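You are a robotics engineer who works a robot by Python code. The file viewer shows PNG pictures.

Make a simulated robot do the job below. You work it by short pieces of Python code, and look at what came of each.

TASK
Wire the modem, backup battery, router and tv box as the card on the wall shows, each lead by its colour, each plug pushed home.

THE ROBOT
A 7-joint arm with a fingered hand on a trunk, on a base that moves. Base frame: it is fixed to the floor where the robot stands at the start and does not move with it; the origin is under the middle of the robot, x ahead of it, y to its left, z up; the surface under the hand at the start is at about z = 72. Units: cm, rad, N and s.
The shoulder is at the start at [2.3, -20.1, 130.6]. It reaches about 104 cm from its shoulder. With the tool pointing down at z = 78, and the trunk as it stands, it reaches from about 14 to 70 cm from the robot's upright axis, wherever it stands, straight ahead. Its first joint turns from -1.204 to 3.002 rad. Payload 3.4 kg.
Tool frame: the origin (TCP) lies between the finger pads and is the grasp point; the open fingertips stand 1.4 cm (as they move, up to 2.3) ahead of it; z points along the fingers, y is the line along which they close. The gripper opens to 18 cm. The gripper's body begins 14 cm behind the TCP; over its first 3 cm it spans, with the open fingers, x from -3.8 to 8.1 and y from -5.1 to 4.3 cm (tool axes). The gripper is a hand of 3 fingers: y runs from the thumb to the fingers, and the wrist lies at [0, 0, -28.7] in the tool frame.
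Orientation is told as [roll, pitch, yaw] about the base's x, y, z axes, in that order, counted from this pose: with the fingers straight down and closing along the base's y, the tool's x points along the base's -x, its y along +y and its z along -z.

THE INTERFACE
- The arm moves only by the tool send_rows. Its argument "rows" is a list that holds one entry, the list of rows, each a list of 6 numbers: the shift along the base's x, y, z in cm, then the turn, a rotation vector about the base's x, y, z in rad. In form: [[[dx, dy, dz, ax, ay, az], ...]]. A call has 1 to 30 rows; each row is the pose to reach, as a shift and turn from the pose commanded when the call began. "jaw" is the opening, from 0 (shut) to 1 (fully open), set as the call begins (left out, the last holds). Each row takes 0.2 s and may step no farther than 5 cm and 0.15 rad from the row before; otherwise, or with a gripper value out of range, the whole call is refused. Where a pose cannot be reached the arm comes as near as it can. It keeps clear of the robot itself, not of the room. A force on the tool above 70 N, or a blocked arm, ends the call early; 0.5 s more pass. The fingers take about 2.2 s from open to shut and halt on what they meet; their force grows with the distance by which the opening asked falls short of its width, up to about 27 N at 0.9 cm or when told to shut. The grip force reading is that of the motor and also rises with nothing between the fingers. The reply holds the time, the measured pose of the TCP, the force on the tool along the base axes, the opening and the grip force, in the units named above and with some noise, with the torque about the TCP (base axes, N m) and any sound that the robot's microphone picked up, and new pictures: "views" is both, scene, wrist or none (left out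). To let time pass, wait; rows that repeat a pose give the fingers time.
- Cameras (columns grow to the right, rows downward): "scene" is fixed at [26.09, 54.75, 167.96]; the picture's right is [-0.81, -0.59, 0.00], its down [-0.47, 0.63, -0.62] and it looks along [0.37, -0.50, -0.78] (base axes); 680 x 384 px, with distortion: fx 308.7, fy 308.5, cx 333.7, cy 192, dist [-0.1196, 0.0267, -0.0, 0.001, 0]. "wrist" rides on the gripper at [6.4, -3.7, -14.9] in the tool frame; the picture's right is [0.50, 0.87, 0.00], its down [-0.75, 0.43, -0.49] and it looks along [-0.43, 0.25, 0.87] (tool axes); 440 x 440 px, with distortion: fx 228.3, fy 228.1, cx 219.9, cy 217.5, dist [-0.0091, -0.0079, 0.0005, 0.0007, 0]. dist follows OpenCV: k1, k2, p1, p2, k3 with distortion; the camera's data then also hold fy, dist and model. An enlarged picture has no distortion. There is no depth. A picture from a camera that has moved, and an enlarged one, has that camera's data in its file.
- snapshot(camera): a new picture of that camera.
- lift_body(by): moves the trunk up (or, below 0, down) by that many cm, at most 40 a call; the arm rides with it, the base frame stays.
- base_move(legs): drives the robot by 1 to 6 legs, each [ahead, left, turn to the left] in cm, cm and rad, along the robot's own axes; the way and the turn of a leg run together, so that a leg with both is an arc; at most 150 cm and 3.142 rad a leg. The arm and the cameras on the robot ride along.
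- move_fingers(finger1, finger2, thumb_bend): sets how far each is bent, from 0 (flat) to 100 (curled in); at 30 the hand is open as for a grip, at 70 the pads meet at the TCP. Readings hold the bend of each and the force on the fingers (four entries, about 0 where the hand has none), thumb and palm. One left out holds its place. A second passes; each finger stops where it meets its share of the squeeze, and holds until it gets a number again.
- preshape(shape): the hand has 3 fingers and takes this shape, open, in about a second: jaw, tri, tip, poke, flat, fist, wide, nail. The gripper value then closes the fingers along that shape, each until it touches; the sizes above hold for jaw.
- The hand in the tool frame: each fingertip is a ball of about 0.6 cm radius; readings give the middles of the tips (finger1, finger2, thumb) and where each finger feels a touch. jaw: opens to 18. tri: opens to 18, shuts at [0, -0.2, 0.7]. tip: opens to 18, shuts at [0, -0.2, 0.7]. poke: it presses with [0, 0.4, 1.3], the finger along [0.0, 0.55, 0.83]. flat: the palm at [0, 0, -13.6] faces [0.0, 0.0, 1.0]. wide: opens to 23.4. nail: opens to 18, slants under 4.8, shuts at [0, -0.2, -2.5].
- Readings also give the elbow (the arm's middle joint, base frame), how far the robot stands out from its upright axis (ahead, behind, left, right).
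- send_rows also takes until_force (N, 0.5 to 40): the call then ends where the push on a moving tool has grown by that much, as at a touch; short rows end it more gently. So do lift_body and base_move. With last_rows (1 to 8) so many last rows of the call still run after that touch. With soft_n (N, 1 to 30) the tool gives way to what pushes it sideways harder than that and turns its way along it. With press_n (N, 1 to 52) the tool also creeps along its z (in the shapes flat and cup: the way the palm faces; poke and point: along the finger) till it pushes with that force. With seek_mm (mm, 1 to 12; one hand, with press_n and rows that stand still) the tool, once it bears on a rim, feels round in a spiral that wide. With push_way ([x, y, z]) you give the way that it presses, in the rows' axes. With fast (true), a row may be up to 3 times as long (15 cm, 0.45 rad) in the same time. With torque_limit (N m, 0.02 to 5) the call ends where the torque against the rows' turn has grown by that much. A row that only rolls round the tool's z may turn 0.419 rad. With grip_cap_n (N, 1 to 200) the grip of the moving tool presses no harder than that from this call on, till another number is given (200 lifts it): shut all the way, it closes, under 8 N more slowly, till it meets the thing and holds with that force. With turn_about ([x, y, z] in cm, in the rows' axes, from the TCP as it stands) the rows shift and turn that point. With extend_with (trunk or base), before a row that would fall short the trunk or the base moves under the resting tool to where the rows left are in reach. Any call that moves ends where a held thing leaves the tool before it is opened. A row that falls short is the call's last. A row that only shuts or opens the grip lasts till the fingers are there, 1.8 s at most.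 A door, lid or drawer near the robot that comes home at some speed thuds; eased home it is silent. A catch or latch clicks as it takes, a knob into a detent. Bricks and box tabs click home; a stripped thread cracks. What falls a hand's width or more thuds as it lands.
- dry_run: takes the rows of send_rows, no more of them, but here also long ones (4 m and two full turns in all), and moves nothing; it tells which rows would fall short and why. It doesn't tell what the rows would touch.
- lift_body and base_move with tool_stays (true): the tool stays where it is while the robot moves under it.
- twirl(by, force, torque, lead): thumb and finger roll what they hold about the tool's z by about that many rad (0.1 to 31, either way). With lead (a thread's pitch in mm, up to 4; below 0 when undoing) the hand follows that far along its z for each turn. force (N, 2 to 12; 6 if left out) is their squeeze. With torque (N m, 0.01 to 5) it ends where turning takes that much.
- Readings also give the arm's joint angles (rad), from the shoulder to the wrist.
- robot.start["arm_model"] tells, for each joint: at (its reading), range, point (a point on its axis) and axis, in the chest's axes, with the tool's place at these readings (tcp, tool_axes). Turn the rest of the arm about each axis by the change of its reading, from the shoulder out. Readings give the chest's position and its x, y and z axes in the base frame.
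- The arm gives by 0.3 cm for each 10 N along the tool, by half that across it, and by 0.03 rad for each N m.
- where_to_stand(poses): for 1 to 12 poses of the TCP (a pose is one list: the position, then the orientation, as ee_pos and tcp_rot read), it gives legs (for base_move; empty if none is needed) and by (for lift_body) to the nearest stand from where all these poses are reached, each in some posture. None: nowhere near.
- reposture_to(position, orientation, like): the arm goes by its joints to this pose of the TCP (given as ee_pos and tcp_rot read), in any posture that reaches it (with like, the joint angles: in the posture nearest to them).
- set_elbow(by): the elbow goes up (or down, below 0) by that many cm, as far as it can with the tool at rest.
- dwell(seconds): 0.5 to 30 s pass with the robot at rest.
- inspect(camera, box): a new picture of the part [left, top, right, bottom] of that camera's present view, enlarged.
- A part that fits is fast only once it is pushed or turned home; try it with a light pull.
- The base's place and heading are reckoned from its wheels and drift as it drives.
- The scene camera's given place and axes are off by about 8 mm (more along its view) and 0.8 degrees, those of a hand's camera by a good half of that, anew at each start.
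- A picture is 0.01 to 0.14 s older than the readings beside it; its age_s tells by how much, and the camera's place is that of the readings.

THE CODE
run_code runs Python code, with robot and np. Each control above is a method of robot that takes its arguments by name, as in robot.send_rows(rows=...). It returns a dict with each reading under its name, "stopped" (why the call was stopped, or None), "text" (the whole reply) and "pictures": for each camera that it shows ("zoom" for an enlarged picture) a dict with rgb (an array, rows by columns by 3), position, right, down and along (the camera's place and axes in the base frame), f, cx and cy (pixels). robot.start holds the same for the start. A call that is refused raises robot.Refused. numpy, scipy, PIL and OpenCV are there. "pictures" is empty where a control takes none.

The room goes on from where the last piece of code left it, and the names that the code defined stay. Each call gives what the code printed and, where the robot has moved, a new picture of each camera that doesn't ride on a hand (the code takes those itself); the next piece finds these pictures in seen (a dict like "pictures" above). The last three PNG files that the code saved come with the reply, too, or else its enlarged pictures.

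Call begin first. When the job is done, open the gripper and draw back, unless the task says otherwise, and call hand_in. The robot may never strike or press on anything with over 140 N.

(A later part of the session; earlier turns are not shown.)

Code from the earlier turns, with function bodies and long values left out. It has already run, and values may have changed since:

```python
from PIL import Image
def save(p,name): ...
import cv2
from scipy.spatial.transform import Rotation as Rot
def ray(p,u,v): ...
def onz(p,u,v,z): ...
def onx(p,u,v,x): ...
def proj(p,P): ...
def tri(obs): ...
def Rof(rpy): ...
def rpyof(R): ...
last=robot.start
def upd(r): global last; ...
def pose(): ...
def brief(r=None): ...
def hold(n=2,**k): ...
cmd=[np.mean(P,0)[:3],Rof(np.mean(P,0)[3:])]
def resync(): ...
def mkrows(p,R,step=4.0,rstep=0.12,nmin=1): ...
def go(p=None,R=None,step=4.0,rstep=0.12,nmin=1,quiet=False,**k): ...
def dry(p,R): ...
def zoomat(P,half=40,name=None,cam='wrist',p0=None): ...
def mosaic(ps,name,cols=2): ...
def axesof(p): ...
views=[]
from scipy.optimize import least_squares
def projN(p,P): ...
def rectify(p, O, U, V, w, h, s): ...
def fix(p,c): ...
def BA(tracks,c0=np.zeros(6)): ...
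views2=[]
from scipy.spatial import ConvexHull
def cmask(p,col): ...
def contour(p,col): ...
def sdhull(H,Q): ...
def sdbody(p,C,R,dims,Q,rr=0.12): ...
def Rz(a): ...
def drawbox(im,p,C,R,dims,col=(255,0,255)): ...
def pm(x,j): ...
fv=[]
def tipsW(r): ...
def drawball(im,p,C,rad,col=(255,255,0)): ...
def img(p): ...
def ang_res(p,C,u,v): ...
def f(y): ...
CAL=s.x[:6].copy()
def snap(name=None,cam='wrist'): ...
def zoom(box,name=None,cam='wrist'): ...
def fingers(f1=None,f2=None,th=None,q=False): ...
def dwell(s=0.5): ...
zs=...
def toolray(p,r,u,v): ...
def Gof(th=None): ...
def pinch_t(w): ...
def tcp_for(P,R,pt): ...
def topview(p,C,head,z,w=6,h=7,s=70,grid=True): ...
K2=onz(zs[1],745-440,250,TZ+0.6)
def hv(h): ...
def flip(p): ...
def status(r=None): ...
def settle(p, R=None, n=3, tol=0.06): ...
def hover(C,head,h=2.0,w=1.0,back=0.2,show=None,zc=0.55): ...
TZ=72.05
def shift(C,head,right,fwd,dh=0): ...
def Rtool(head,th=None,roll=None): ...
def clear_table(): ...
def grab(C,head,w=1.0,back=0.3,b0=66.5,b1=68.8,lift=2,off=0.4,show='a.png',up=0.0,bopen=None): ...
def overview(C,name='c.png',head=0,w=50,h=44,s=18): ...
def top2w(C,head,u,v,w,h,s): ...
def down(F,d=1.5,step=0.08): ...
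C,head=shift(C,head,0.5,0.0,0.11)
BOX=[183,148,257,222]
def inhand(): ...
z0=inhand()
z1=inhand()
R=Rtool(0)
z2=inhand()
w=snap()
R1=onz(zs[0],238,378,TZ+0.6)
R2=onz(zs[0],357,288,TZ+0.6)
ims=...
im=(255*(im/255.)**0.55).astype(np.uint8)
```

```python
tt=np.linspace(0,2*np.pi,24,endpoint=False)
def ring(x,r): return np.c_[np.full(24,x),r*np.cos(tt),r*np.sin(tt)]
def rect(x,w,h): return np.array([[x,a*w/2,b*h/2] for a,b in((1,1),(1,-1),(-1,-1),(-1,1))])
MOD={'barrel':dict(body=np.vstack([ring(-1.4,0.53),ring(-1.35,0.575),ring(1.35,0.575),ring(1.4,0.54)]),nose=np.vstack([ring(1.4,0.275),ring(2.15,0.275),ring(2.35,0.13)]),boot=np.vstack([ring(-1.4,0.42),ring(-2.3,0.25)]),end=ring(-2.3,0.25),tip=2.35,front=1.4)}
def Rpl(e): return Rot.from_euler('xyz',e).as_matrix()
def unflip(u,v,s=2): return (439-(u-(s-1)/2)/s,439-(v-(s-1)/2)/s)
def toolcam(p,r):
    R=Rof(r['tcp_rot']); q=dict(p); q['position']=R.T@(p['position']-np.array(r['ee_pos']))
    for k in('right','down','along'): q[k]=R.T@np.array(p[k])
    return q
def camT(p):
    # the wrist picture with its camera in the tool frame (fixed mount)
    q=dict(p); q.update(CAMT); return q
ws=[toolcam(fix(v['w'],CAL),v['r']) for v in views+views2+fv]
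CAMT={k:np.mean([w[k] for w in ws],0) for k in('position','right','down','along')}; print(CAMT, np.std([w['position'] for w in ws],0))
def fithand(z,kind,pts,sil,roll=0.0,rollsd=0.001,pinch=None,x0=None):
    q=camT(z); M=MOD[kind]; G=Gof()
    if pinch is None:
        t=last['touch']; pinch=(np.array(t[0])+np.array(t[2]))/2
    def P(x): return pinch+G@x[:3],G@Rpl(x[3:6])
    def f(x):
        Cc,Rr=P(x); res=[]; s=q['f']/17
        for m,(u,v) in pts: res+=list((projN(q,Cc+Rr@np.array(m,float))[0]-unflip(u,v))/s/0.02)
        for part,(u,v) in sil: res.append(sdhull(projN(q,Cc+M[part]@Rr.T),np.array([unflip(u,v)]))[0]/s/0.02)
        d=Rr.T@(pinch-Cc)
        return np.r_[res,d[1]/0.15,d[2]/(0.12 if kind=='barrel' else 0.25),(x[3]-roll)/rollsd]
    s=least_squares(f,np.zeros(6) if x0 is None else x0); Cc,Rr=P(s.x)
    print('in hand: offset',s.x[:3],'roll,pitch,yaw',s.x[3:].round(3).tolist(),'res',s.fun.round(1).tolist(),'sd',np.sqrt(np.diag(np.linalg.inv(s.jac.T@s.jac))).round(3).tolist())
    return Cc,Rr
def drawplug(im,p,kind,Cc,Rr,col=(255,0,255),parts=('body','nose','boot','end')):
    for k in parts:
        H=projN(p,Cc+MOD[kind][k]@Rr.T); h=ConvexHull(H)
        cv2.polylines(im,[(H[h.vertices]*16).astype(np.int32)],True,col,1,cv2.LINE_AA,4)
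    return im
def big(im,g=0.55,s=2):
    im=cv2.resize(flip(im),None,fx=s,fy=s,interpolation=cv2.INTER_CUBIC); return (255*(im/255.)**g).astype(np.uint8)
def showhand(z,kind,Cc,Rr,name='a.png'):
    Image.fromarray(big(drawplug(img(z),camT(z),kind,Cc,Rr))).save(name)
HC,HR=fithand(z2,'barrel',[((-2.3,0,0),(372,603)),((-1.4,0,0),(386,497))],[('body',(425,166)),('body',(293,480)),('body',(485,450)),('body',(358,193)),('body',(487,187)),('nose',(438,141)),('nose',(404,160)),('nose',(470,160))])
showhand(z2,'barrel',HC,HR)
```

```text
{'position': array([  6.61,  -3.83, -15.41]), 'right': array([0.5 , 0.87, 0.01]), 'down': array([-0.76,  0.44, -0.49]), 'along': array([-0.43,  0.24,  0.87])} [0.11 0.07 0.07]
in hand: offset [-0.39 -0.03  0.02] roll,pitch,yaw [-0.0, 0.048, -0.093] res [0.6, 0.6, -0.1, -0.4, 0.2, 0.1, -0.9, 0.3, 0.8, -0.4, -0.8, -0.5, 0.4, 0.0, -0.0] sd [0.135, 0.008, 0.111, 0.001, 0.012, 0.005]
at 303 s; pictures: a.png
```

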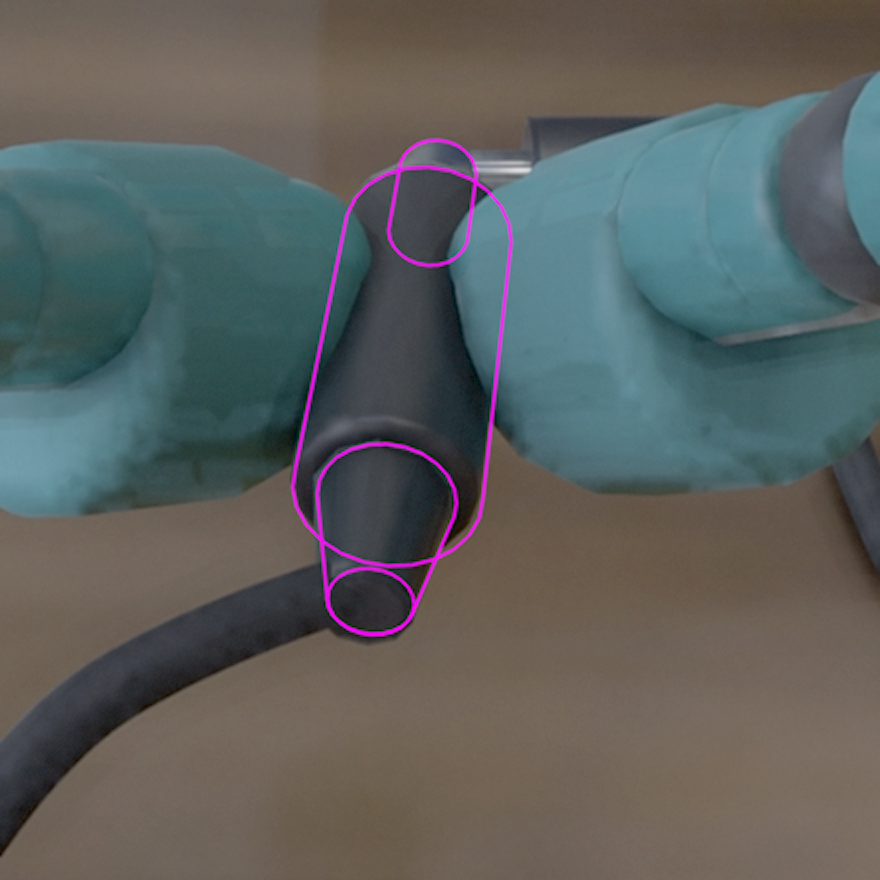

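```python
for v in views+views2+fv:
    w=toolcam(v['w'],v['r']); print(w['position'],w['along'].round(3).tolist(),v['r']['ee_pos'])
r=robot.snapshot(camera='wrist'); print(list(r.keys()), r.get('ee_pos'), last['ee_pos'], toolcam(r['pictures']['wrist'],last)['position'])
```

```text
[  6.47  -3.77 -14.98] [-0.426, 0.246, 0.871] [56.04, -34.85, 86.1]
[  6.41  -3.65 -14.84] [-0.426, 0.245, 0.871] [56.07, -27.94, 86.2]
[  6.28  -3.67 -14.7 ] [-0.427, 0.246, 0.87] [55.96, -37.91, 88.18]
[  6.44  -3.75 -14.92] [-0.427, 0.246, 0.87] [58.96, -30.0, 86.01]
[  6.5   -3.68 -14.76] [-0.428, 0.245, 0.87] [53.98, -29.98, 90.12]
[  6.4   -3.63 -14.95] [-0.428, 0.244, 0.87] [57.94, -35.97, 90.0]
[  6.24  -3.61 -15.  ] [-0.427, 0.246, 0.87] [39.01, -40.01, 80.86]
[  6.57  -3.67 -14.93] [-0.427, 0.246, 0.87] [39.02, -40.07, 81.03]
[  6.32  -3.83 -14.85] [-0.425, 0.246, 0.871] [39.01, -39.9, 81.13]
[  6.36  -3.53 -14.93] [-0.427, 0.247, 0.87] [38.91, -39.96, 81.01]
[  6.58  -3.72 -14.92] [-0.427, 0.249, 0.869] [38.95, -40.0, 81.04]
[  6.47  -3.67 -14.84] [-0.426, 0.246, 0.871] [38.95, -39.98, 81.01]
[  6.56  -3.62 -14.85] [-0.427, 0.244, 0.871] [45.02, -25.04, 88.06]
[  6.57  -3.63 -14.84] [-0.427, 0.244, 0.871] [45.03, -25.04, 88.07]
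[  6.57  -3.63 -14.84] [-0.427, 0.244, 0.871] [45.03, -25.04, 88.07]
[  6.57  -3.63 -14.84] [-0.427, 0.244, 0.871] [45.03, -25.04, 88.07]
[  6.57  -3.63 -14.84] [-0.427, 0.244, 0.871] [45.03, -25.04, 88.07]
['stopped', 'text', 'taken', 'pictures'] None [60.17, 24.13, 78.04] [  6.39  -3.64 -14.72]
at 303 s; pictures: none, as the robot has not moved
```

```python
KIND='barrel'
def place(tip,head=0.0,pitch=0.0,roll=0.0,**k):
    R=Rpl([roll,pitch,head])@HR.T; t=HC+HR[:,0]*MOD[KIND]['tip']
    k.setdefault('step',1.0); k.setdefault('rstep',0.06); k.setdefault('quiet',True)
    return go(np.asarray(tip,float)-R@t,R,**k)
def camW(z):
    # the wrist picture with its camera placed by the commanded tool pose
    q=dict(z); q['position']=cmd[0]+cmd[1]@CAMT['position']
    for k in('right','down','along'): q[k]=cmd[1]@CAMT[k]
    return q
def tipnow(): return cmd[0]+cmd[1]@(HC+HR[:,0]*MOD[KIND]['tip'])
def faceview(z,P,w=6,h=6,s=70):
    im=rectify(z,P,[0,-1,0],[0,0,-1],w,h,s); H,W=im.shape[:2]
    for k in range(-10,11):
        for m in range(-10,11): cv2.drawMarker(im,(int(W/2+k*s),int(H/2+m*s)),(255,255,0) if (k or m) else (0,255,255),cv2.MARKER_CROSS,5 if (k or m) else 13,1)
    return im
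place([66.5,33,76.7]); dwell(); status(); print(tipsW(last))
w=snap(); zA=zoom([165,150,275,260]); mosaic([flip(w),flip(zA),faceview(zA,[72.4,33,76.7])],'a.png',3)
```

```text
pos [64.5, 33.13, 77.75] F [0.07, -0.11, -0.52] tips [[0.91, 0.6, 0.99], [-11.99, 6.81, -1.53], [0.01, -0.83, 0.79]] bend [68.0, 0.0, 69.0] ff [8.7, 0.0, 0.0, 0.0, 8.5, 0.1] touch [[0.77, 0.24, 1.03], None, [0.15, -0.66, 0.84]] snd []
[[64.48 34.11 76.65]
 [75.63 34.08 85.98]
 [64.6  32.42 76.86]]
at 306 s; pictures: scene, a.png
```

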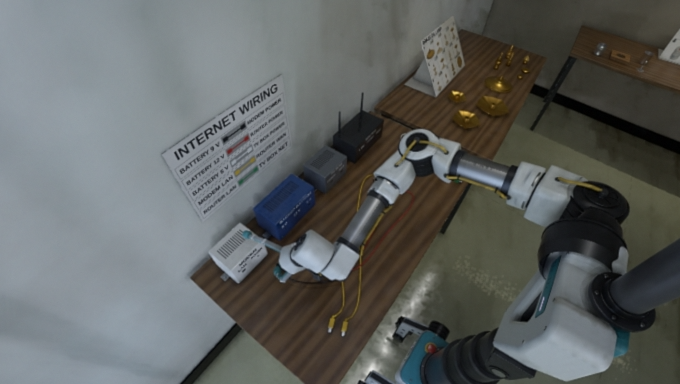

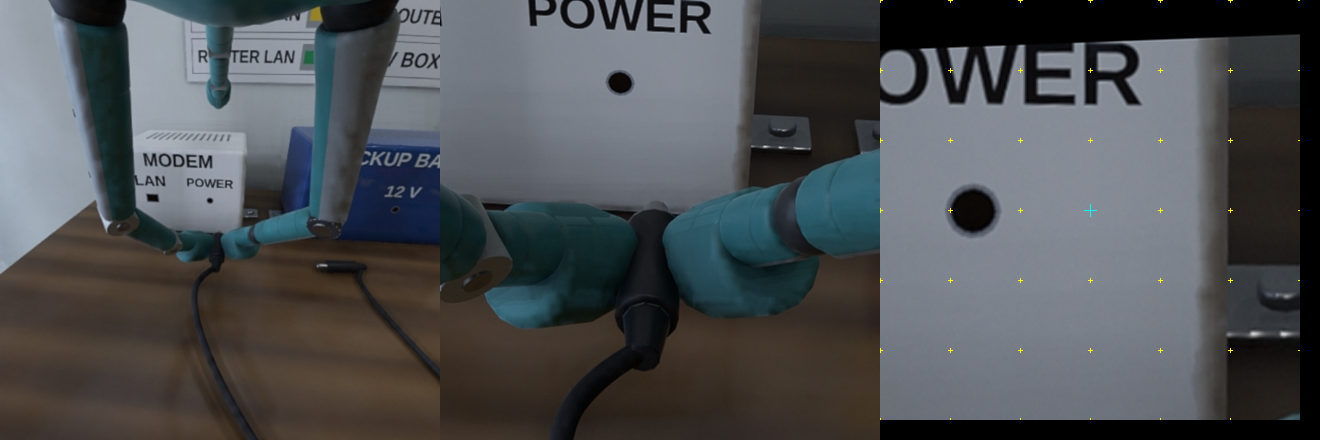

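```python
print('bottom edge',onz(zA,439-100,439-206,TZ),onz(zA,439-290,439-206,TZ))
PORT=np.array([72.4,34.68,76.7])
place(PORT+[-1.5,0,-1.0]); dwell()
def push(d,F,step=0.08,axis=(1,0,0)):
    tgt=cmd[0]+d*np.array(axis,float); rows=mkrows(tgt,cmd[1],step)[:30]
    r=upd(robot.send_rows(rows=[rows],until_force=F)); st=r['stopped']; hd=r.get('heard')
    if st:
        dwell(); p,_=pose(); ax=np.array(axis,float); cmd[0]=cmd[0]+ax*((p-cmd[0])@ax)
    else:
        cmd[0]=cmd[0]+np.array(rows[-1][:3]); dwell()
    print('push:',(st or 'ran through')[:60],'heard',hd,last.get('heard'),'tip',tipnow(),'F',last['mean force'],'ff',last['finger forces'])
    return st
push(2.2,2.0); status()
zB=inhand(); Image.fromarray(big(zB['rgb'],0.8)).save('a.png')
zoomat(PORT,14,'b.png',cam='scene')
```

```text
bottom edge [73.17 37.29 72.05] [73.72 31.51 72.05]
push: stopped in row 26: the force on the tool changed by as much  heard None None tip [72.57 34.68 75.7 ] F [-1.81, -0.44, 0.4] ff [8.8, 0.0, 0.0, 0.0, 8.6, 0.1]
pos [70.56, 34.77, 76.9] F [-1.81, -0.44, 0.4] tips [[0.93, 0.46, 0.88], [-11.99, 6.81, -1.53], [0.06, -0.89, 0.76]] bend [68.0, 0.0, 69.0] ff [8.8, 0.0, 0.0, 0.0, 8.6, 0.1] touch [[0.82, 0.19, 0.95], None, [0.24, -0.8, 0.95]] snd []
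at 315 s; pictures: scene, a.png, b.png
```

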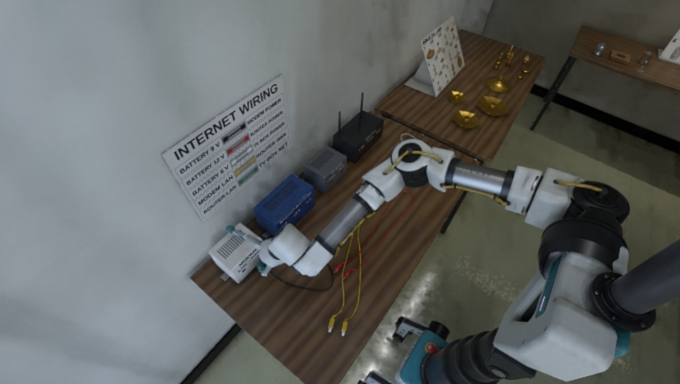

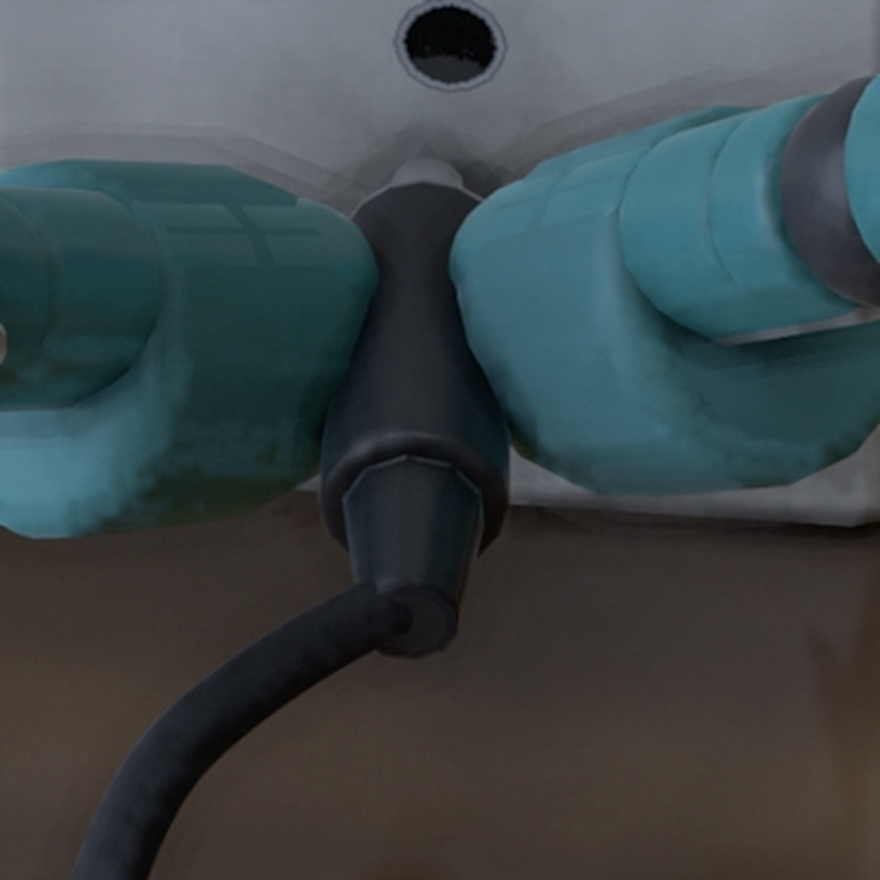

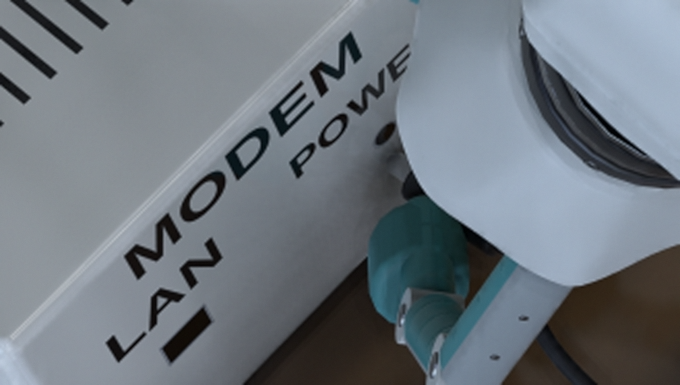

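```python
HCl,HRl=fithand(zB,'barrel',[((-2.3,0,0),(418,620)),((-1.4,0,0),(415,513))],[('body',(420,183)),('body',(322,490)),('body',(510,490)),('nose',(425,158)),('nose',(390,180)),('nose',(462,180))])
def portfrom(z,uv,Cc,Rr,gap=0.0):
    q=camW(z); t=cmd[0]+cmd[1]@(Cc+Rr[:,0]*MOD[KIND]['tip'])
    P=onx(q,*unflip(*uv),t[0]+gap); print('nose tip',t,'port',P,'diff',P-t); return P
PORT=portfrom(zB,(451,45),HCl,HRl)
go(cmd[0]+[-0.7,0,0],step=0.2,quiet=True); dwell(); status()
zC=inhand(); Image.fromarray(big(drawplug(img(zC),camT(zC),KIND,HC,HR),0.8)).save('a.png')
```

```text
in hand: offset [-0.39 -0.04  0.  ] roll,pitch,yaw [0.0, 0.062, -0.017] res [1.2, 0.6, -0.6, -0.7, 0.2, 0.1, -0.8, -0.2, -0.5, 0.1, 0.3, 0.2, 0.0] sd [0.137, 0.009, 0.115, 0.001, 0.012, 0.005]
nose tip [72.46 34.77 75.61] port [72.46 34.6  76.7 ] diff [ 0.   -0.17  1.09]
pos [70.01, 34.78, 76.66] F [0.22, -0.14, -0.02] tips [[0.93, 0.46, 0.88], [-11.99, 6.81, -1.53], [-0.02, -0.88, 0.72]] bend [68.0, 0.0, 69.0] ff [8.8, 0.0, 0.0, 0.0, 8.4, 0.1] touch [[0.81, 0.24, 1.03], None, [0.18, -0.68, 0.96]] snd []
at 316 s; pictures: scene, a.png
```

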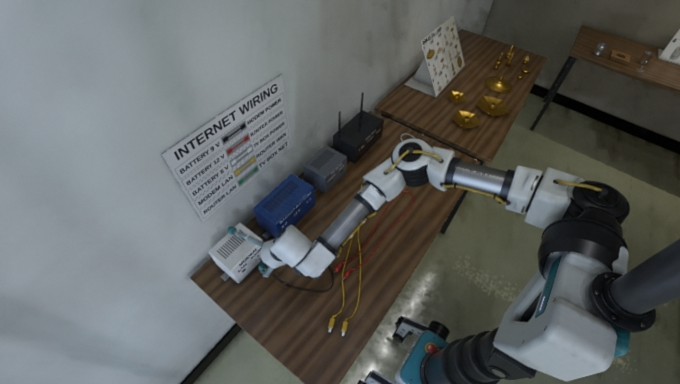

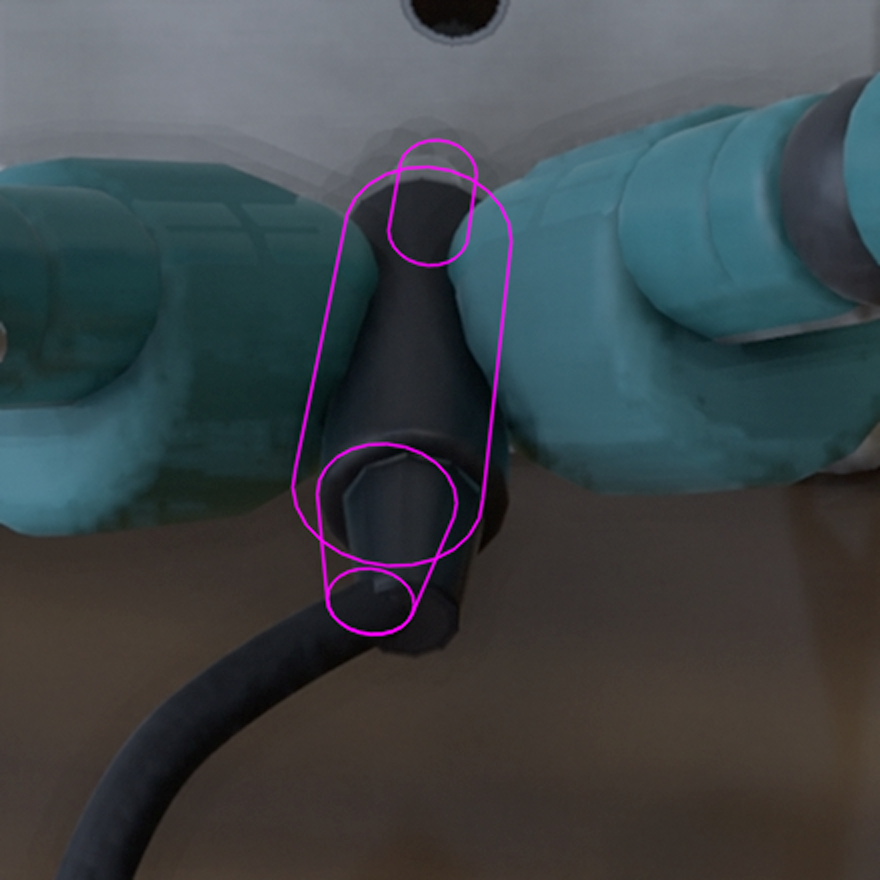

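```python
HC,HR=HCl,HRl
BOX2=[183,158,257,232]
def aimview(name='a.png',P=None,g=0.7):
    z=zoom(BOX2); q=camW(z); im=drawplug(img(z),camT(z),KIND,HC,HR,parts=('nose','end','boot'))
    t=tipnow(); Pp=np.array([PORT[0],t[1],t[2]])
    ol=MOD[KIND].get('hole',ring(0,0.325))
    H=projN(q,Pp+ol); h=ConvexHull(H); cv2.polylines(im,[(H[h.vertices]*16).astype(np.int32)],True,(0,255,0),1,cv2.LINE_AA,4)
    Image.fromarray(big(im,g)).save(name); return z
def aimerr(z,uv):
    q=camW(z); P=onx(q,*unflip(*uv),PORT[0]); t=tipnow(); print('port',P,'minus tip',P-t); return P
place(PORT+[-1.2,0,0],nmin=4); dwell(); status()
zD=aimview()
```

```text
pos [69.5, 34.71, 77.85] F [0.12, -0.43, -0.52] tips [[0.93, 0.46, 0.88], [-11.99, 6.81, -1.53], [-0.02, -0.88, 0.72]] bend [68.0, 0.0, 69.0] ff [8.8, 0.0, 0.1, 0.1, 8.3, 0.0] touch [[0.83, 0.21, 1.03], None, [0.18, -0.68, 0.83]] snd []
at 318 s; pictures: scene, a.png
```

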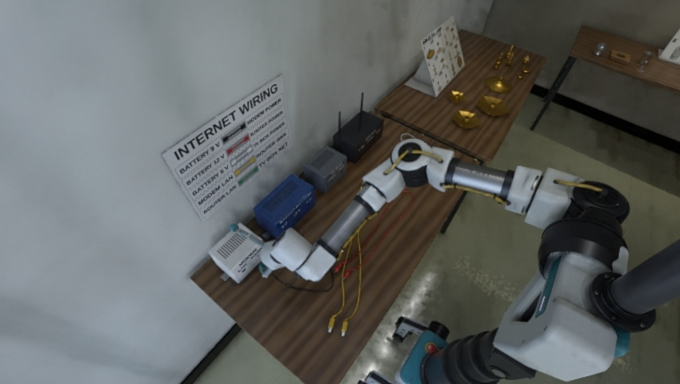

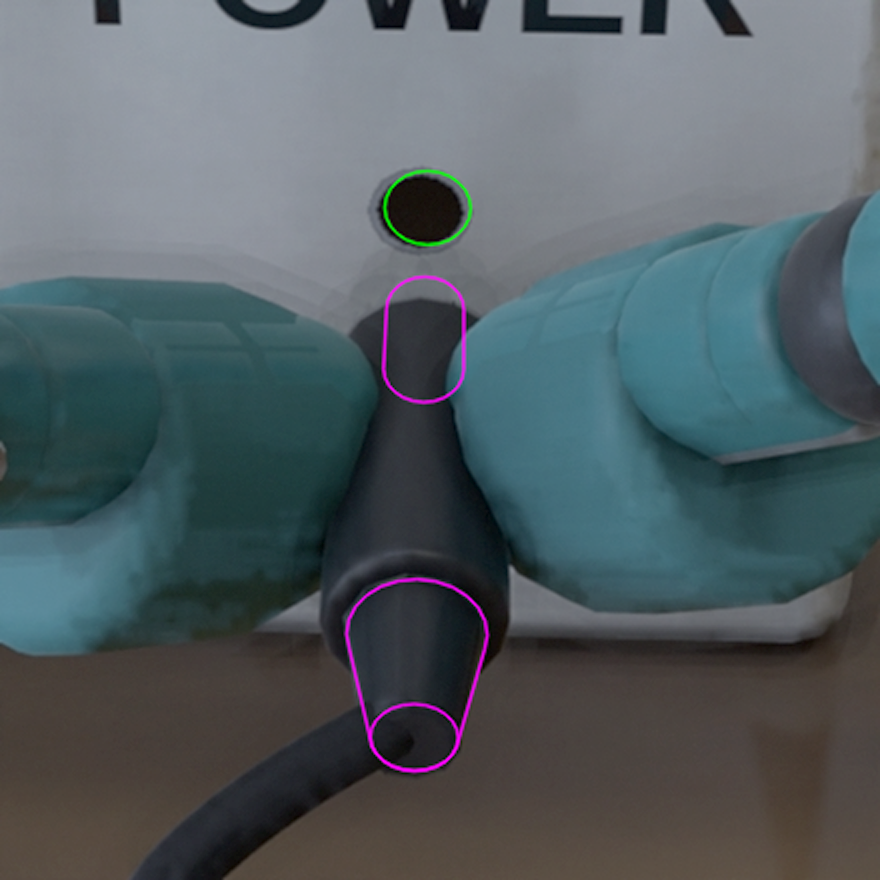

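```python
PORT=aimerr(zD,(422,210))
place(PORT+[-0.5,0,0],nmin=4)
push(1.5,3.5); status()
z=zoom(BOX2); Image.fromarray(big(z['rgb'],0.7)).save('a.png')
zoomat(PORT,14,'b.png',cam='scene')
```

```text
port [72.46 34.64 76.68] minus tip [ 1.2   0.04 -0.02]
push: stopped in row 13: the force on the tool changed by as much  heard None None tip [72.85 34.64 76.68] F [-2.02, -0.71, 0.0] ff [8.4, 0.1, 0.0, 0.1, 8.6, 0.1]
pos [70.93, 34.82, 77.75] F [-2.02, -0.71, 0.0] tips [[0.93, 0.46, 0.88], [-11.99, 6.81, -1.53], [0.01, -0.9, 0.83]] bend [68.0, 0.0, 69.0] ff [8.4, 0.1, 0.0, 0.1, 8.6, 0.1] touch [[0.79, 0.1, 0.99], None, [0.21, -0.68, 0.9]] snd []
at 323 s; pictures: scene, a.png, b.png
```

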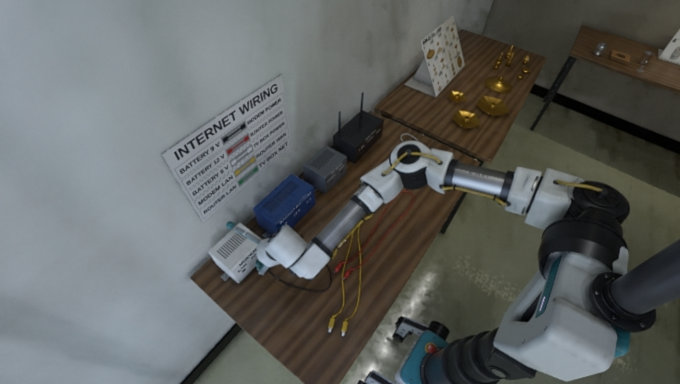

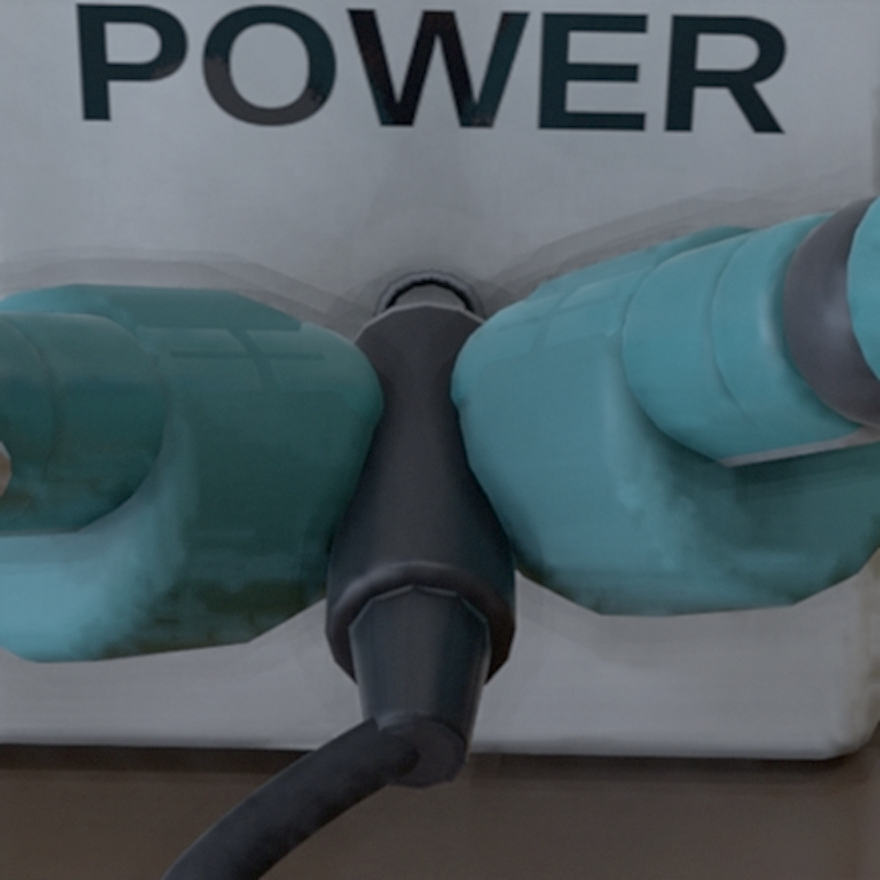

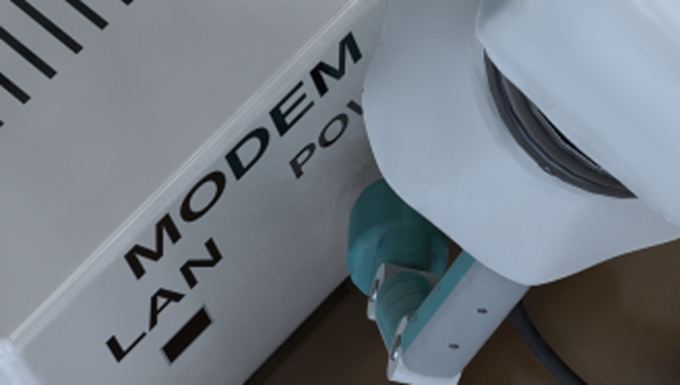

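```python
def nudge(d,F=12,show=True):
    d=np.asarray(d,float); r=upd(robot.send_rows(rows=[[list(map(float,np.r_[d*k/3,0,0,0])) for k in (1,2,3)]],until_force=F))
    hd=r.get('heard')
    if r['stopped']: print('STOP',r['stopped'][:70]); dwell(); resync()
    else: cmd[0]=cmd[0]+d; dwell()
    print('tip',tipnow(),'ee',last['ee_pos'],'F',last['mean force'],'ff',last['finger forces'],'heard',hd,last.get('heard'),'touch',last.get('touch'))
    return r
ims=[]
for i in range(4):
    nudge([0.15,0,0]); ims.append(big(zoom(BOX2)['rgb'],0.7,1))
    if last['mean force'][0]<-9: break
mosaic(ims,'a.png',2)
```

```text
tip [73.   34.64 76.68] ee [71.02, 34.77, 77.82] F [-3.74, -0.66, 1.09] ff [8.6, 0.1, 0.0, 0.0, 8.8, 0.0] heard None None touch [[0.8, 0.11, 0.94], None, [0.2, -0.76, 0.91]]
tip [73.15 34.64 76.68] ee [71.07, 34.74, 77.84] F [-4.09, -0.91, 0.59] ff [8.6, 0.1, 0.0, 0.0, 8.9, 0.1] heard None None touch [[0.85, 0.08, 0.97], None, [0.16, -0.7, 0.95]]
tip [73.3  34.64 76.68] ee [71.08, 34.71, 77.83] F [-5.08, -1.31, 1.01] ff [8.5, 0.0, 0.0, 0.1, 9.4, 0.0] heard None None touch [[0.89, -0.02, 0.99], None, [0.26, -0.63, 0.88]]
tip [73.45 34.64 76.68] ee [71.3, 34.75, 77.87] F [-6.85, -1.26, 2.06] ff [8.6, 0.0, 0.0, 0.0, 9.7, 0.0] heard None None touch [[0.93, 0.04, 1.04], None, [0.21, -0.73, 0.91]]
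at 328 s; pictures: scene, a.png
```

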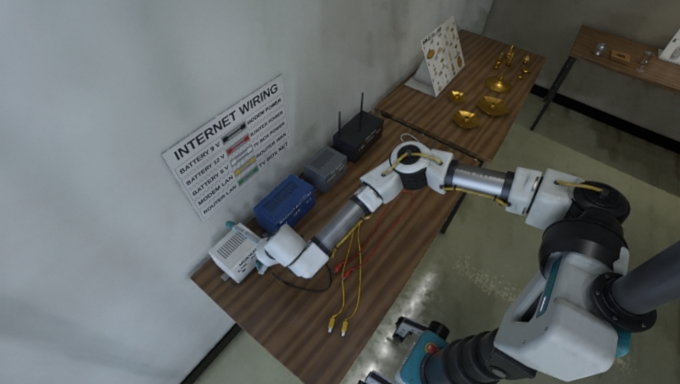

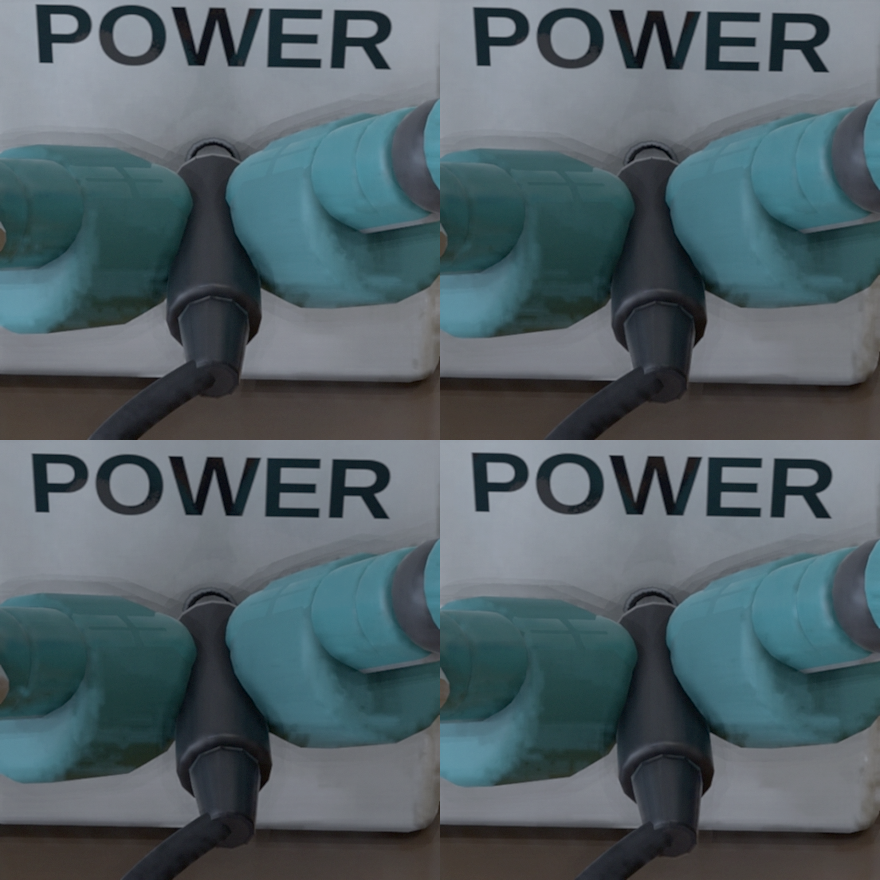

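```python
ims=[]
for i in range(6):
    F=np.array(last['mean force'])
    d=np.array([0.0 if i==0 else 0.1,np.clip(F[1]*0.06,-0.1,0.1),np.clip(F[2]*0.06,-0.13,0.13)])
    r=nudge(d); ims.append(big(zoom(BOX2)['rgb'],0.7,1))
    if last['mean force'][0]<-11 or r.get('heard') or r['stopped'] or (i>0 and last['mean force'][0]>F[0]+1.0): break
mosaic(ims,'a.png',3)
```

```text
tip [73.45 34.56 76.81] ee [71.18, 34.69, 77.93] F [-4.83, 0.01, 0.89] ff [8.2, 0.0, 0.0, 0.0, 9.2, 0.1] heard None None touch [[0.95, -0.15, 0.93], None, [0.3, -0.84, 1.03]]
tip [73.55 34.56 76.86] ee [71.28, 34.69, 78.18] F [-5.73, -0.15, 0.11] ff [8.2, 0.0, 0.1, 0.0, 9.2, 0.1] heard None None touch [[0.96, -0.03, 1.01], None, [0.3, -0.89, 1.15]]
tip [73.65 34.55 76.87] ee [71.32, 34.69, 78.19] F [-6.41, -0.71, 1.24] ff [8.6, 0.0, 0.1, 0.0, 9.6, 0.0] heard None None touch [[1.13, -0.1, 1.03], None, [0.38, -0.88, 1.21]]
tip [73.75 34.51 76.94] ee [71.47, 34.77, 78.19] F [-6.82, 0.36, 0.05] ff [8.8, 0.0, 0.0, 0.1, 9.1, 0.0] heard None None touch [[1.09, -0.22, 1.05], None, [0.24, -0.89, 1.34]]
tip [73.85 34.53 76.94] ee [71.47, 34.6, 78.12] F [-7.39, -0.02, 0.95] ff [9.2, 0.0, 0.0, 0.1, 9.0, 0.0] heard None None touch [[1.06, -0.19, 0.98], None, [0.4, -0.91, 1.33]]
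tip [73.95 34.53 77.  ] ee [71.6, 34.78, 78.15] F [-7.93, -0.2, 1.97] ff [9.4, 0.1, 0.0, 0.0, 9.7, 0.1] heard None None touch [[1.25, -0.2, 0.96], None, [0.43, -0.94, 1.25]]
at 336 s; pictures: scene, a.png
```

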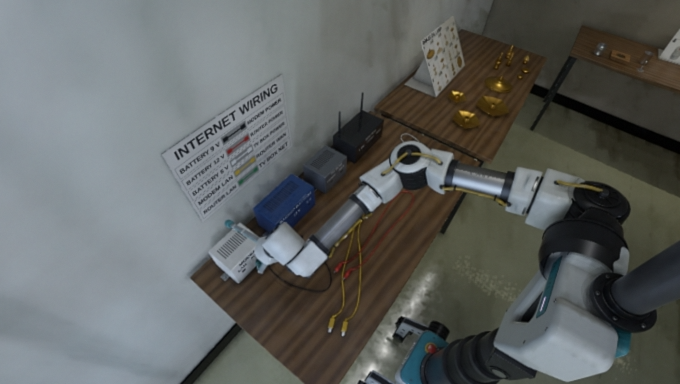

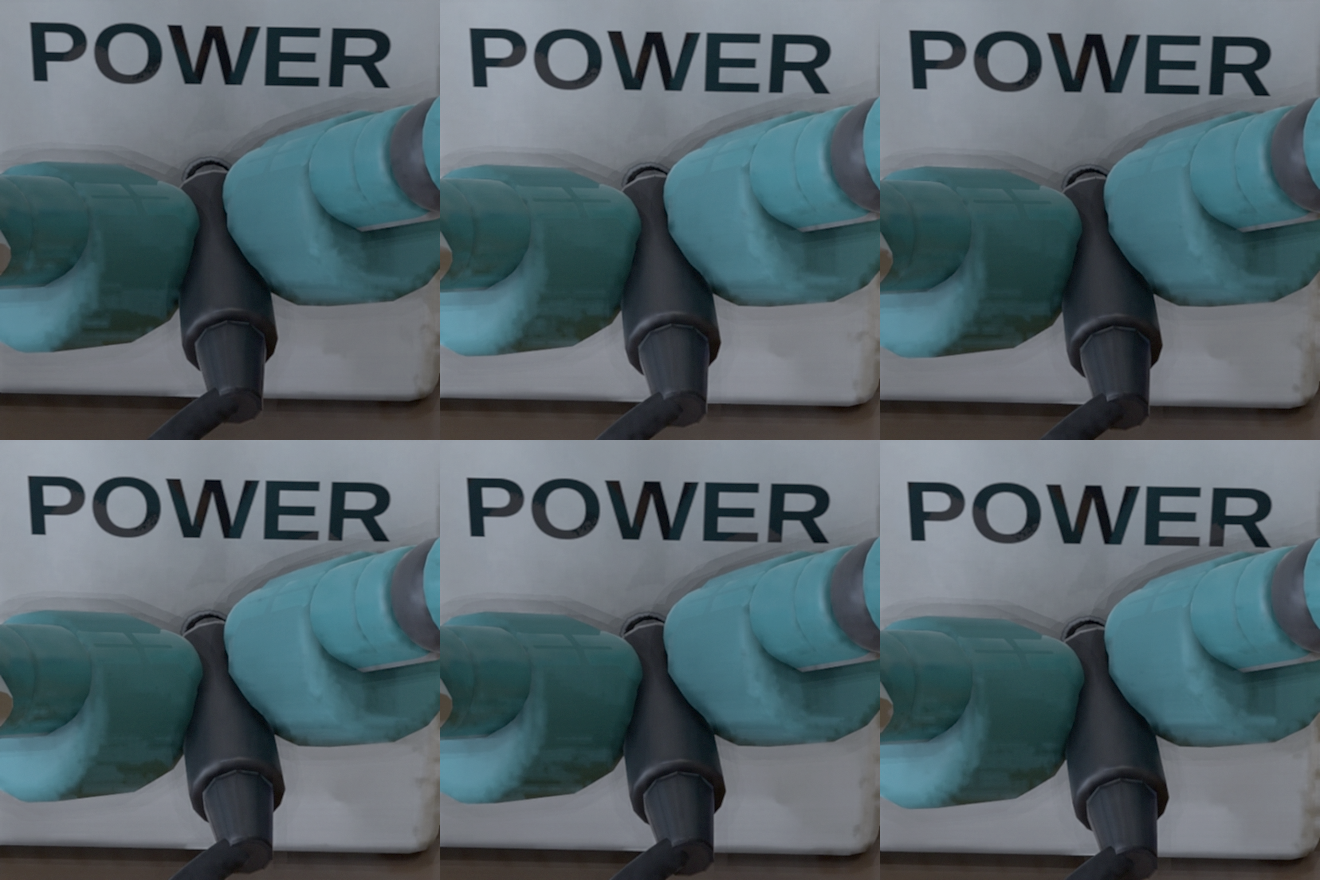

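```python
ims=[]
for i in range(5):
    F=np.array(last['mean force'])
    if F[0]>-1.8: break
    r=nudge([-0.16,0,-0.03]); ims.append(big(zoom(BOX2)['rgb'],0.7,1))
mosaic(ims,'a.png',3)
zoomat(PORT,14,'b.png',cam='scene')
```

```text
tip [73.79 34.53 76.97] ee [71.58, 34.78, 78.15] F [-5.47, -0.07, 0.69] ff [9.5, 0.1, 0.0, 0.0, 9.7, 0.0] heard None None touch [[1.15, -0.25, 0.98], None, [0.37, -0.96, 1.24]]
tip [73.63 34.53 76.94] ee [71.56, 34.77, 78.15] F [-2.86, 0.6, 0.11] ff [9.5, 0.1, 0.1, 0.1, 9.8, 0.0] heard None None touch [[1.24, -0.18, 1.02], None, [0.41, -0.93, 1.32]]
tip [73.47 34.53 76.91] ee [71.48, 34.65, 78.08] F [-1.46, 0.85, 0.59] ff [9.2, 0.0, 0.0, 0.0, 8.8, 0.0] heard None None touch [[1.08, -0.12, 1.06], None, [0.4, -0.92, 1.22]]
at 341 s; pictures: scene, a.png, b.png
```

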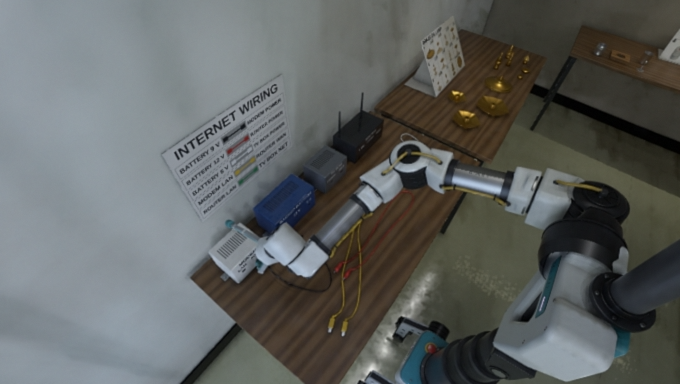

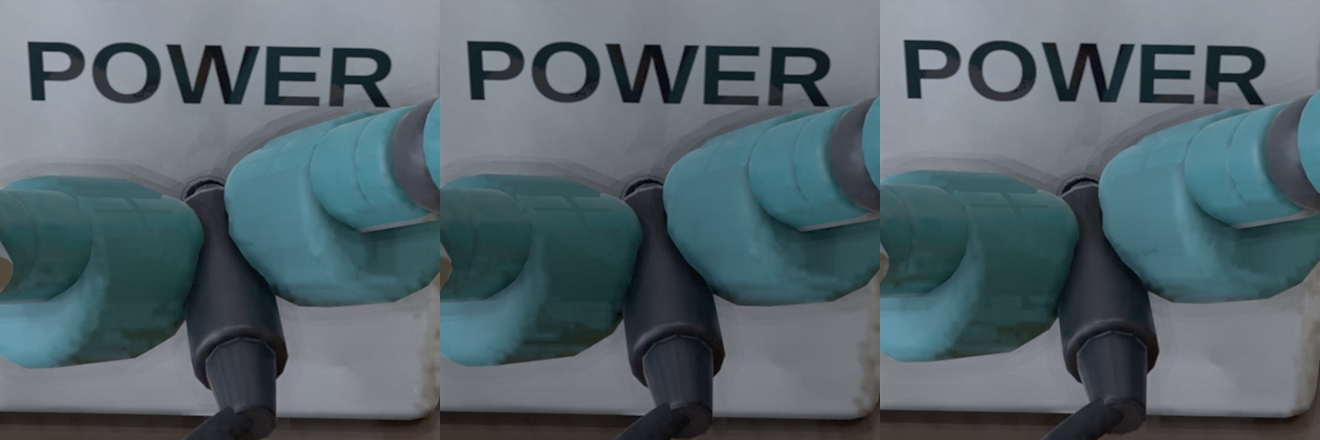

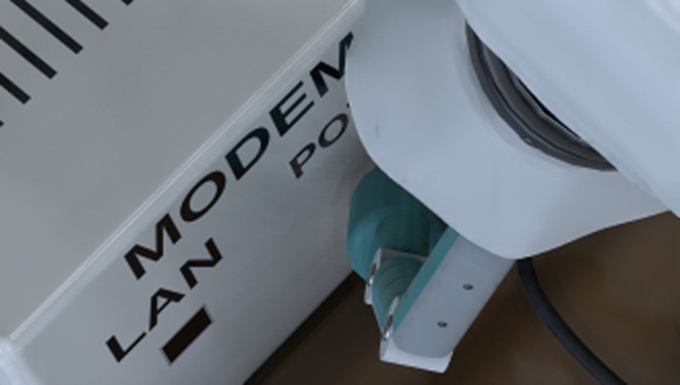

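```python
zE=zoom(BOX2)
Cc,Rr=fithand(zE,'barrel',[((-2.3,0,0),(482,824)),((-1.4,0,0),(458,710))],[('body',(400,376)),('body',(360,690)),('body',(556,700))])
print('world rpy',Rot.from_matrix(cmd[1]@Rr).as_euler('xyz').round(3).tolist())
Pq=portfrom(zE,(400,398),Cc,Rr,gap=-0.45)
showhand(zE,'barrel',Cc,Rr)
```

```text
in hand: offset [-0.62 -0.04  0.03] roll,pitch,yaw [0.0, 0.068, 0.113] res [0.3, 1.0, -0.8, -1.3, -0.4, -0.3, 0.1, -0.2, 0.1, 0.0] sd [0.14, 0.031, 0.121, 0.001, 0.017, 0.019]
world rpy [-0.008, 0.006, 0.129]
nose tip [73.07 34.75 76.6 ] port [72.62 34.69 76.6 ] diff [-0.45 -0.05  0.  ]
at 341 s; pictures: a.png
```

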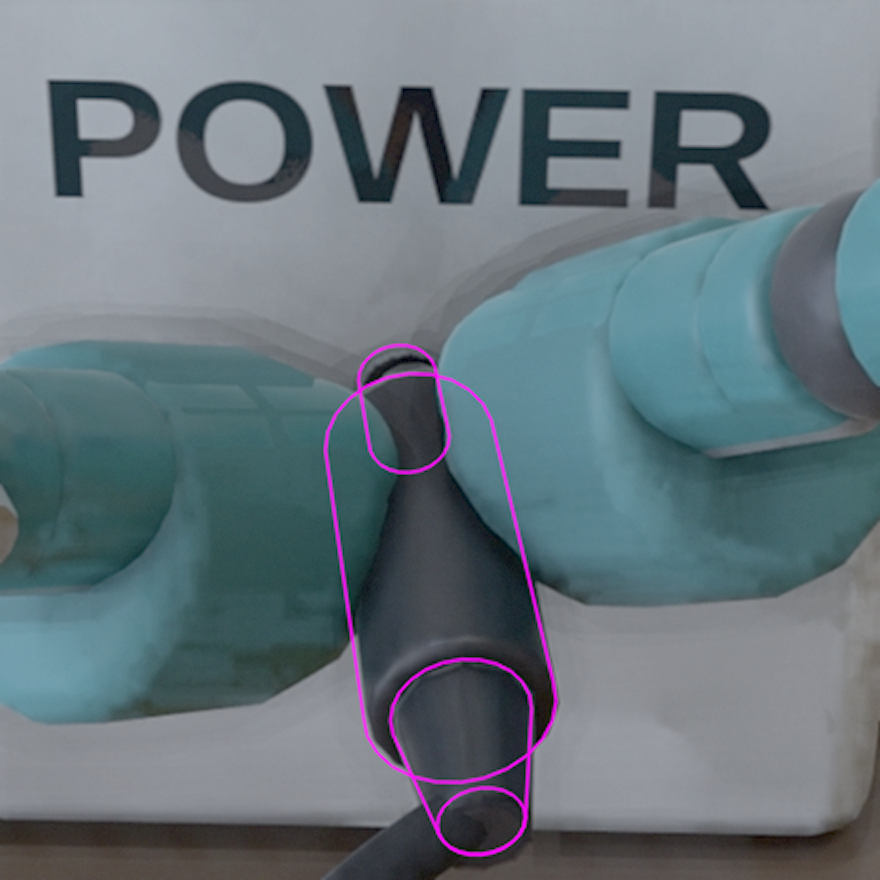

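```python
HC,HR=Cc,Rr
def turn_about(P,rv,n=6):
    Q=Rot.from_rotvec(rv).as_matrix(); go(P+Q@(cmd[0]-P),Q@cmd[1],nmin=n,quiet=True,until_force=8); dwell(); print('F',last['mean force'],last['finger forces'])
turn_about(Pq,[0,0,-0.15])
ims=[big(zoom(BOX2)['rgb'],0.7,1)]
for i in range(4):
    F=np.array(last['mean force'])
    r=nudge([0.12,np.clip(F[1]*0.03,-0.05,0.05),0]); ims.append(big(zoom(BOX2)['rgb'],0.7,1))
    if last['mean force'][0]<-6.5 or r.get('heard'): break
mosaic(ims,'a.png',3)
```

```text
F [-0.54, 0.0, 0.39] [8.5, 0.0, 0.0, 0.1, 9.4, 0.0]
tip [73.19 34.68 76.6 ] ee [71.53, 34.85, 78.09] F [-4.5, -1.22, 0.72] ff [8.0, 0.0, 0.0, 0.0, 9.5, 0.0] heard None None touch [[1.07, -0.23, 1.03], None, [0.44, -0.85, 1.4]]
tip [73.31 34.64 76.6 ] ee [71.56, 34.82, 78.09] F [-4.91, -0.59, 1.0] ff [8.4, 0.0, 0.0, 0.1, 9.4, 0.1] heard None None touch [[1.1, -0.15, 1.02], None, [0.39, -0.91, 1.39]]
tip [73.43 34.62 76.6 ] ee [71.61, 34.83, 78.06] F [-5.89, -1.21, 1.24] ff [8.4, 0.0, 0.0, 0.0, 9.7, 0.0] heard None None touch [[1.17, -0.3, 0.99], None, [0.34, -0.97, 1.4]]
tip [73.55 34.59 76.6 ] ee [71.7, 34.68, 78.2] F [-7.89, -0.65, 2.63] ff [8.8, 0.1, 0.1, 0.0, 10.0, 0.0] heard None None touch [[1.18, -0.31, 0.95], None, [0.44, -0.97, 1.41]]
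at 348 s; pictures: scene, a.png
```

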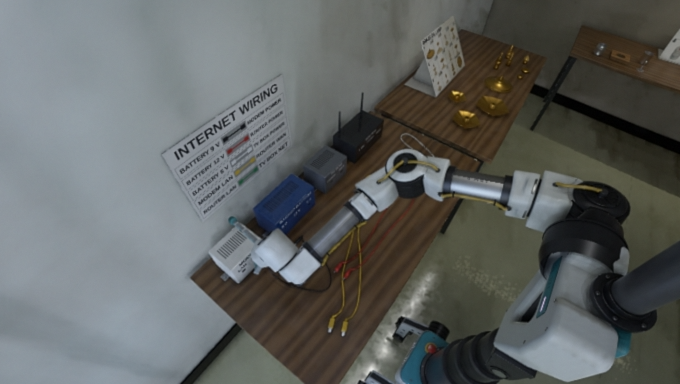

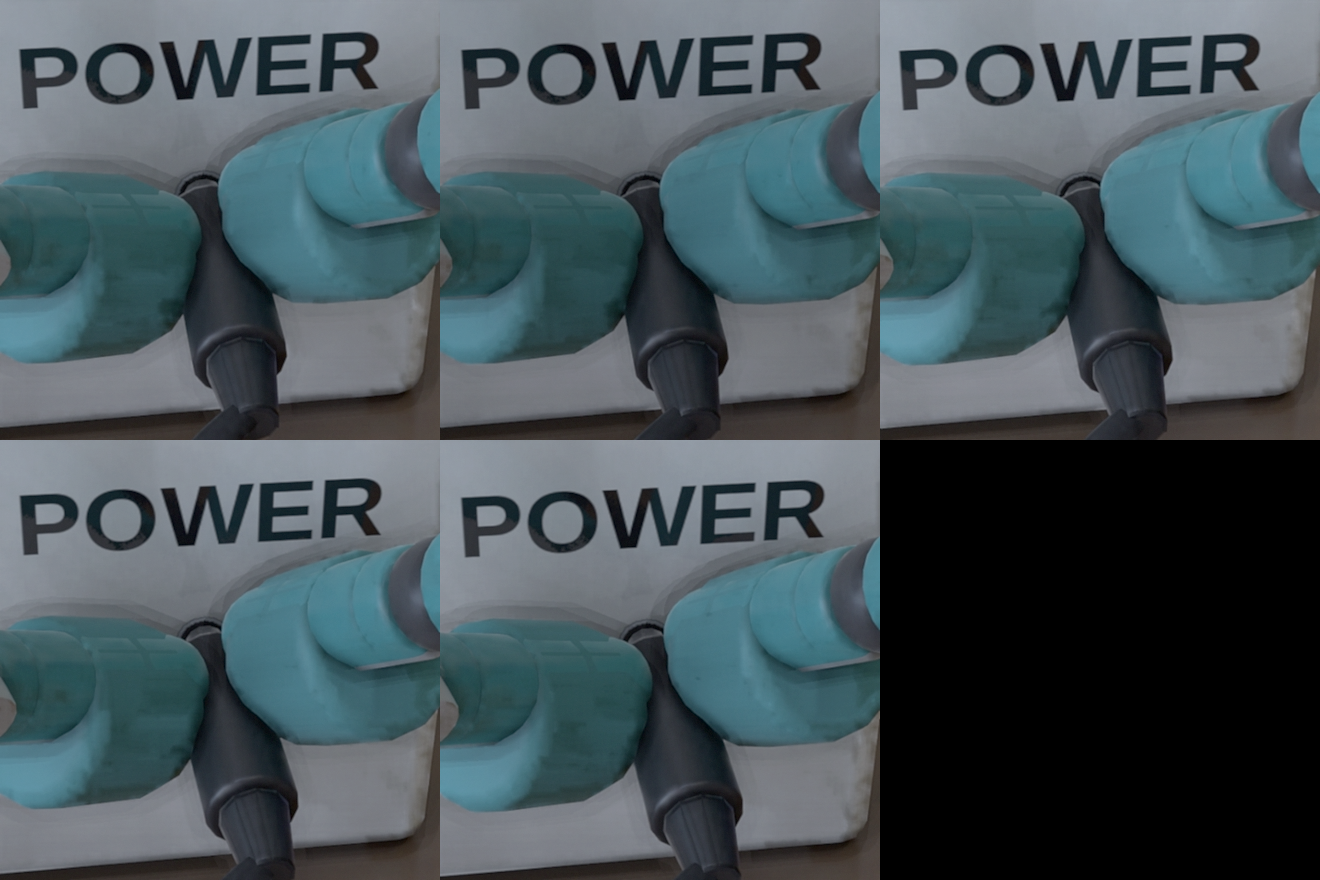

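```python
nudge([-0.3,0,0])
fingers(65,None,65.5,q=True); dwell(); status()
z1=zoom([165,150,275,260])
go(cmd[0]+[-2.5,0,1.5],step=0.5,quiet=True); dwell()
z2=zoomat(PORT+[-2,0,0],45)
mosaic([big(z1['rgb'],0.7,1),big(z2['rgb'],0.7,1)],'a.png')
zoomat(PORT,14,'b.png',cam='scene')
```

```text
tip [73.25 34.59 76.6 ] ee [71.66, 34.66, 78.19] F [-3.57, -0.6, 2.35] ff [9.4, 0.0, 0.0, 0.0, 10.0, 0.0] heard None None touch [[1.13, -0.27, 1.02], None, [0.4, -1.0, 1.39]]
pos [71.75, 34.78, 77.92] F [-0.35, -0.15, 0.09] tips [[1.46, 0.83, 0.67], [-11.99, 6.81, -1.53], [0.03, -1.83, 0.68]] bend [65.0, 0.0, 65.0] ff [0.0, 0.1, 0.0, 0.0, 0.0, 0.0] touch None snd []
at 353 s; pictures: scene, a.png, b.png
```

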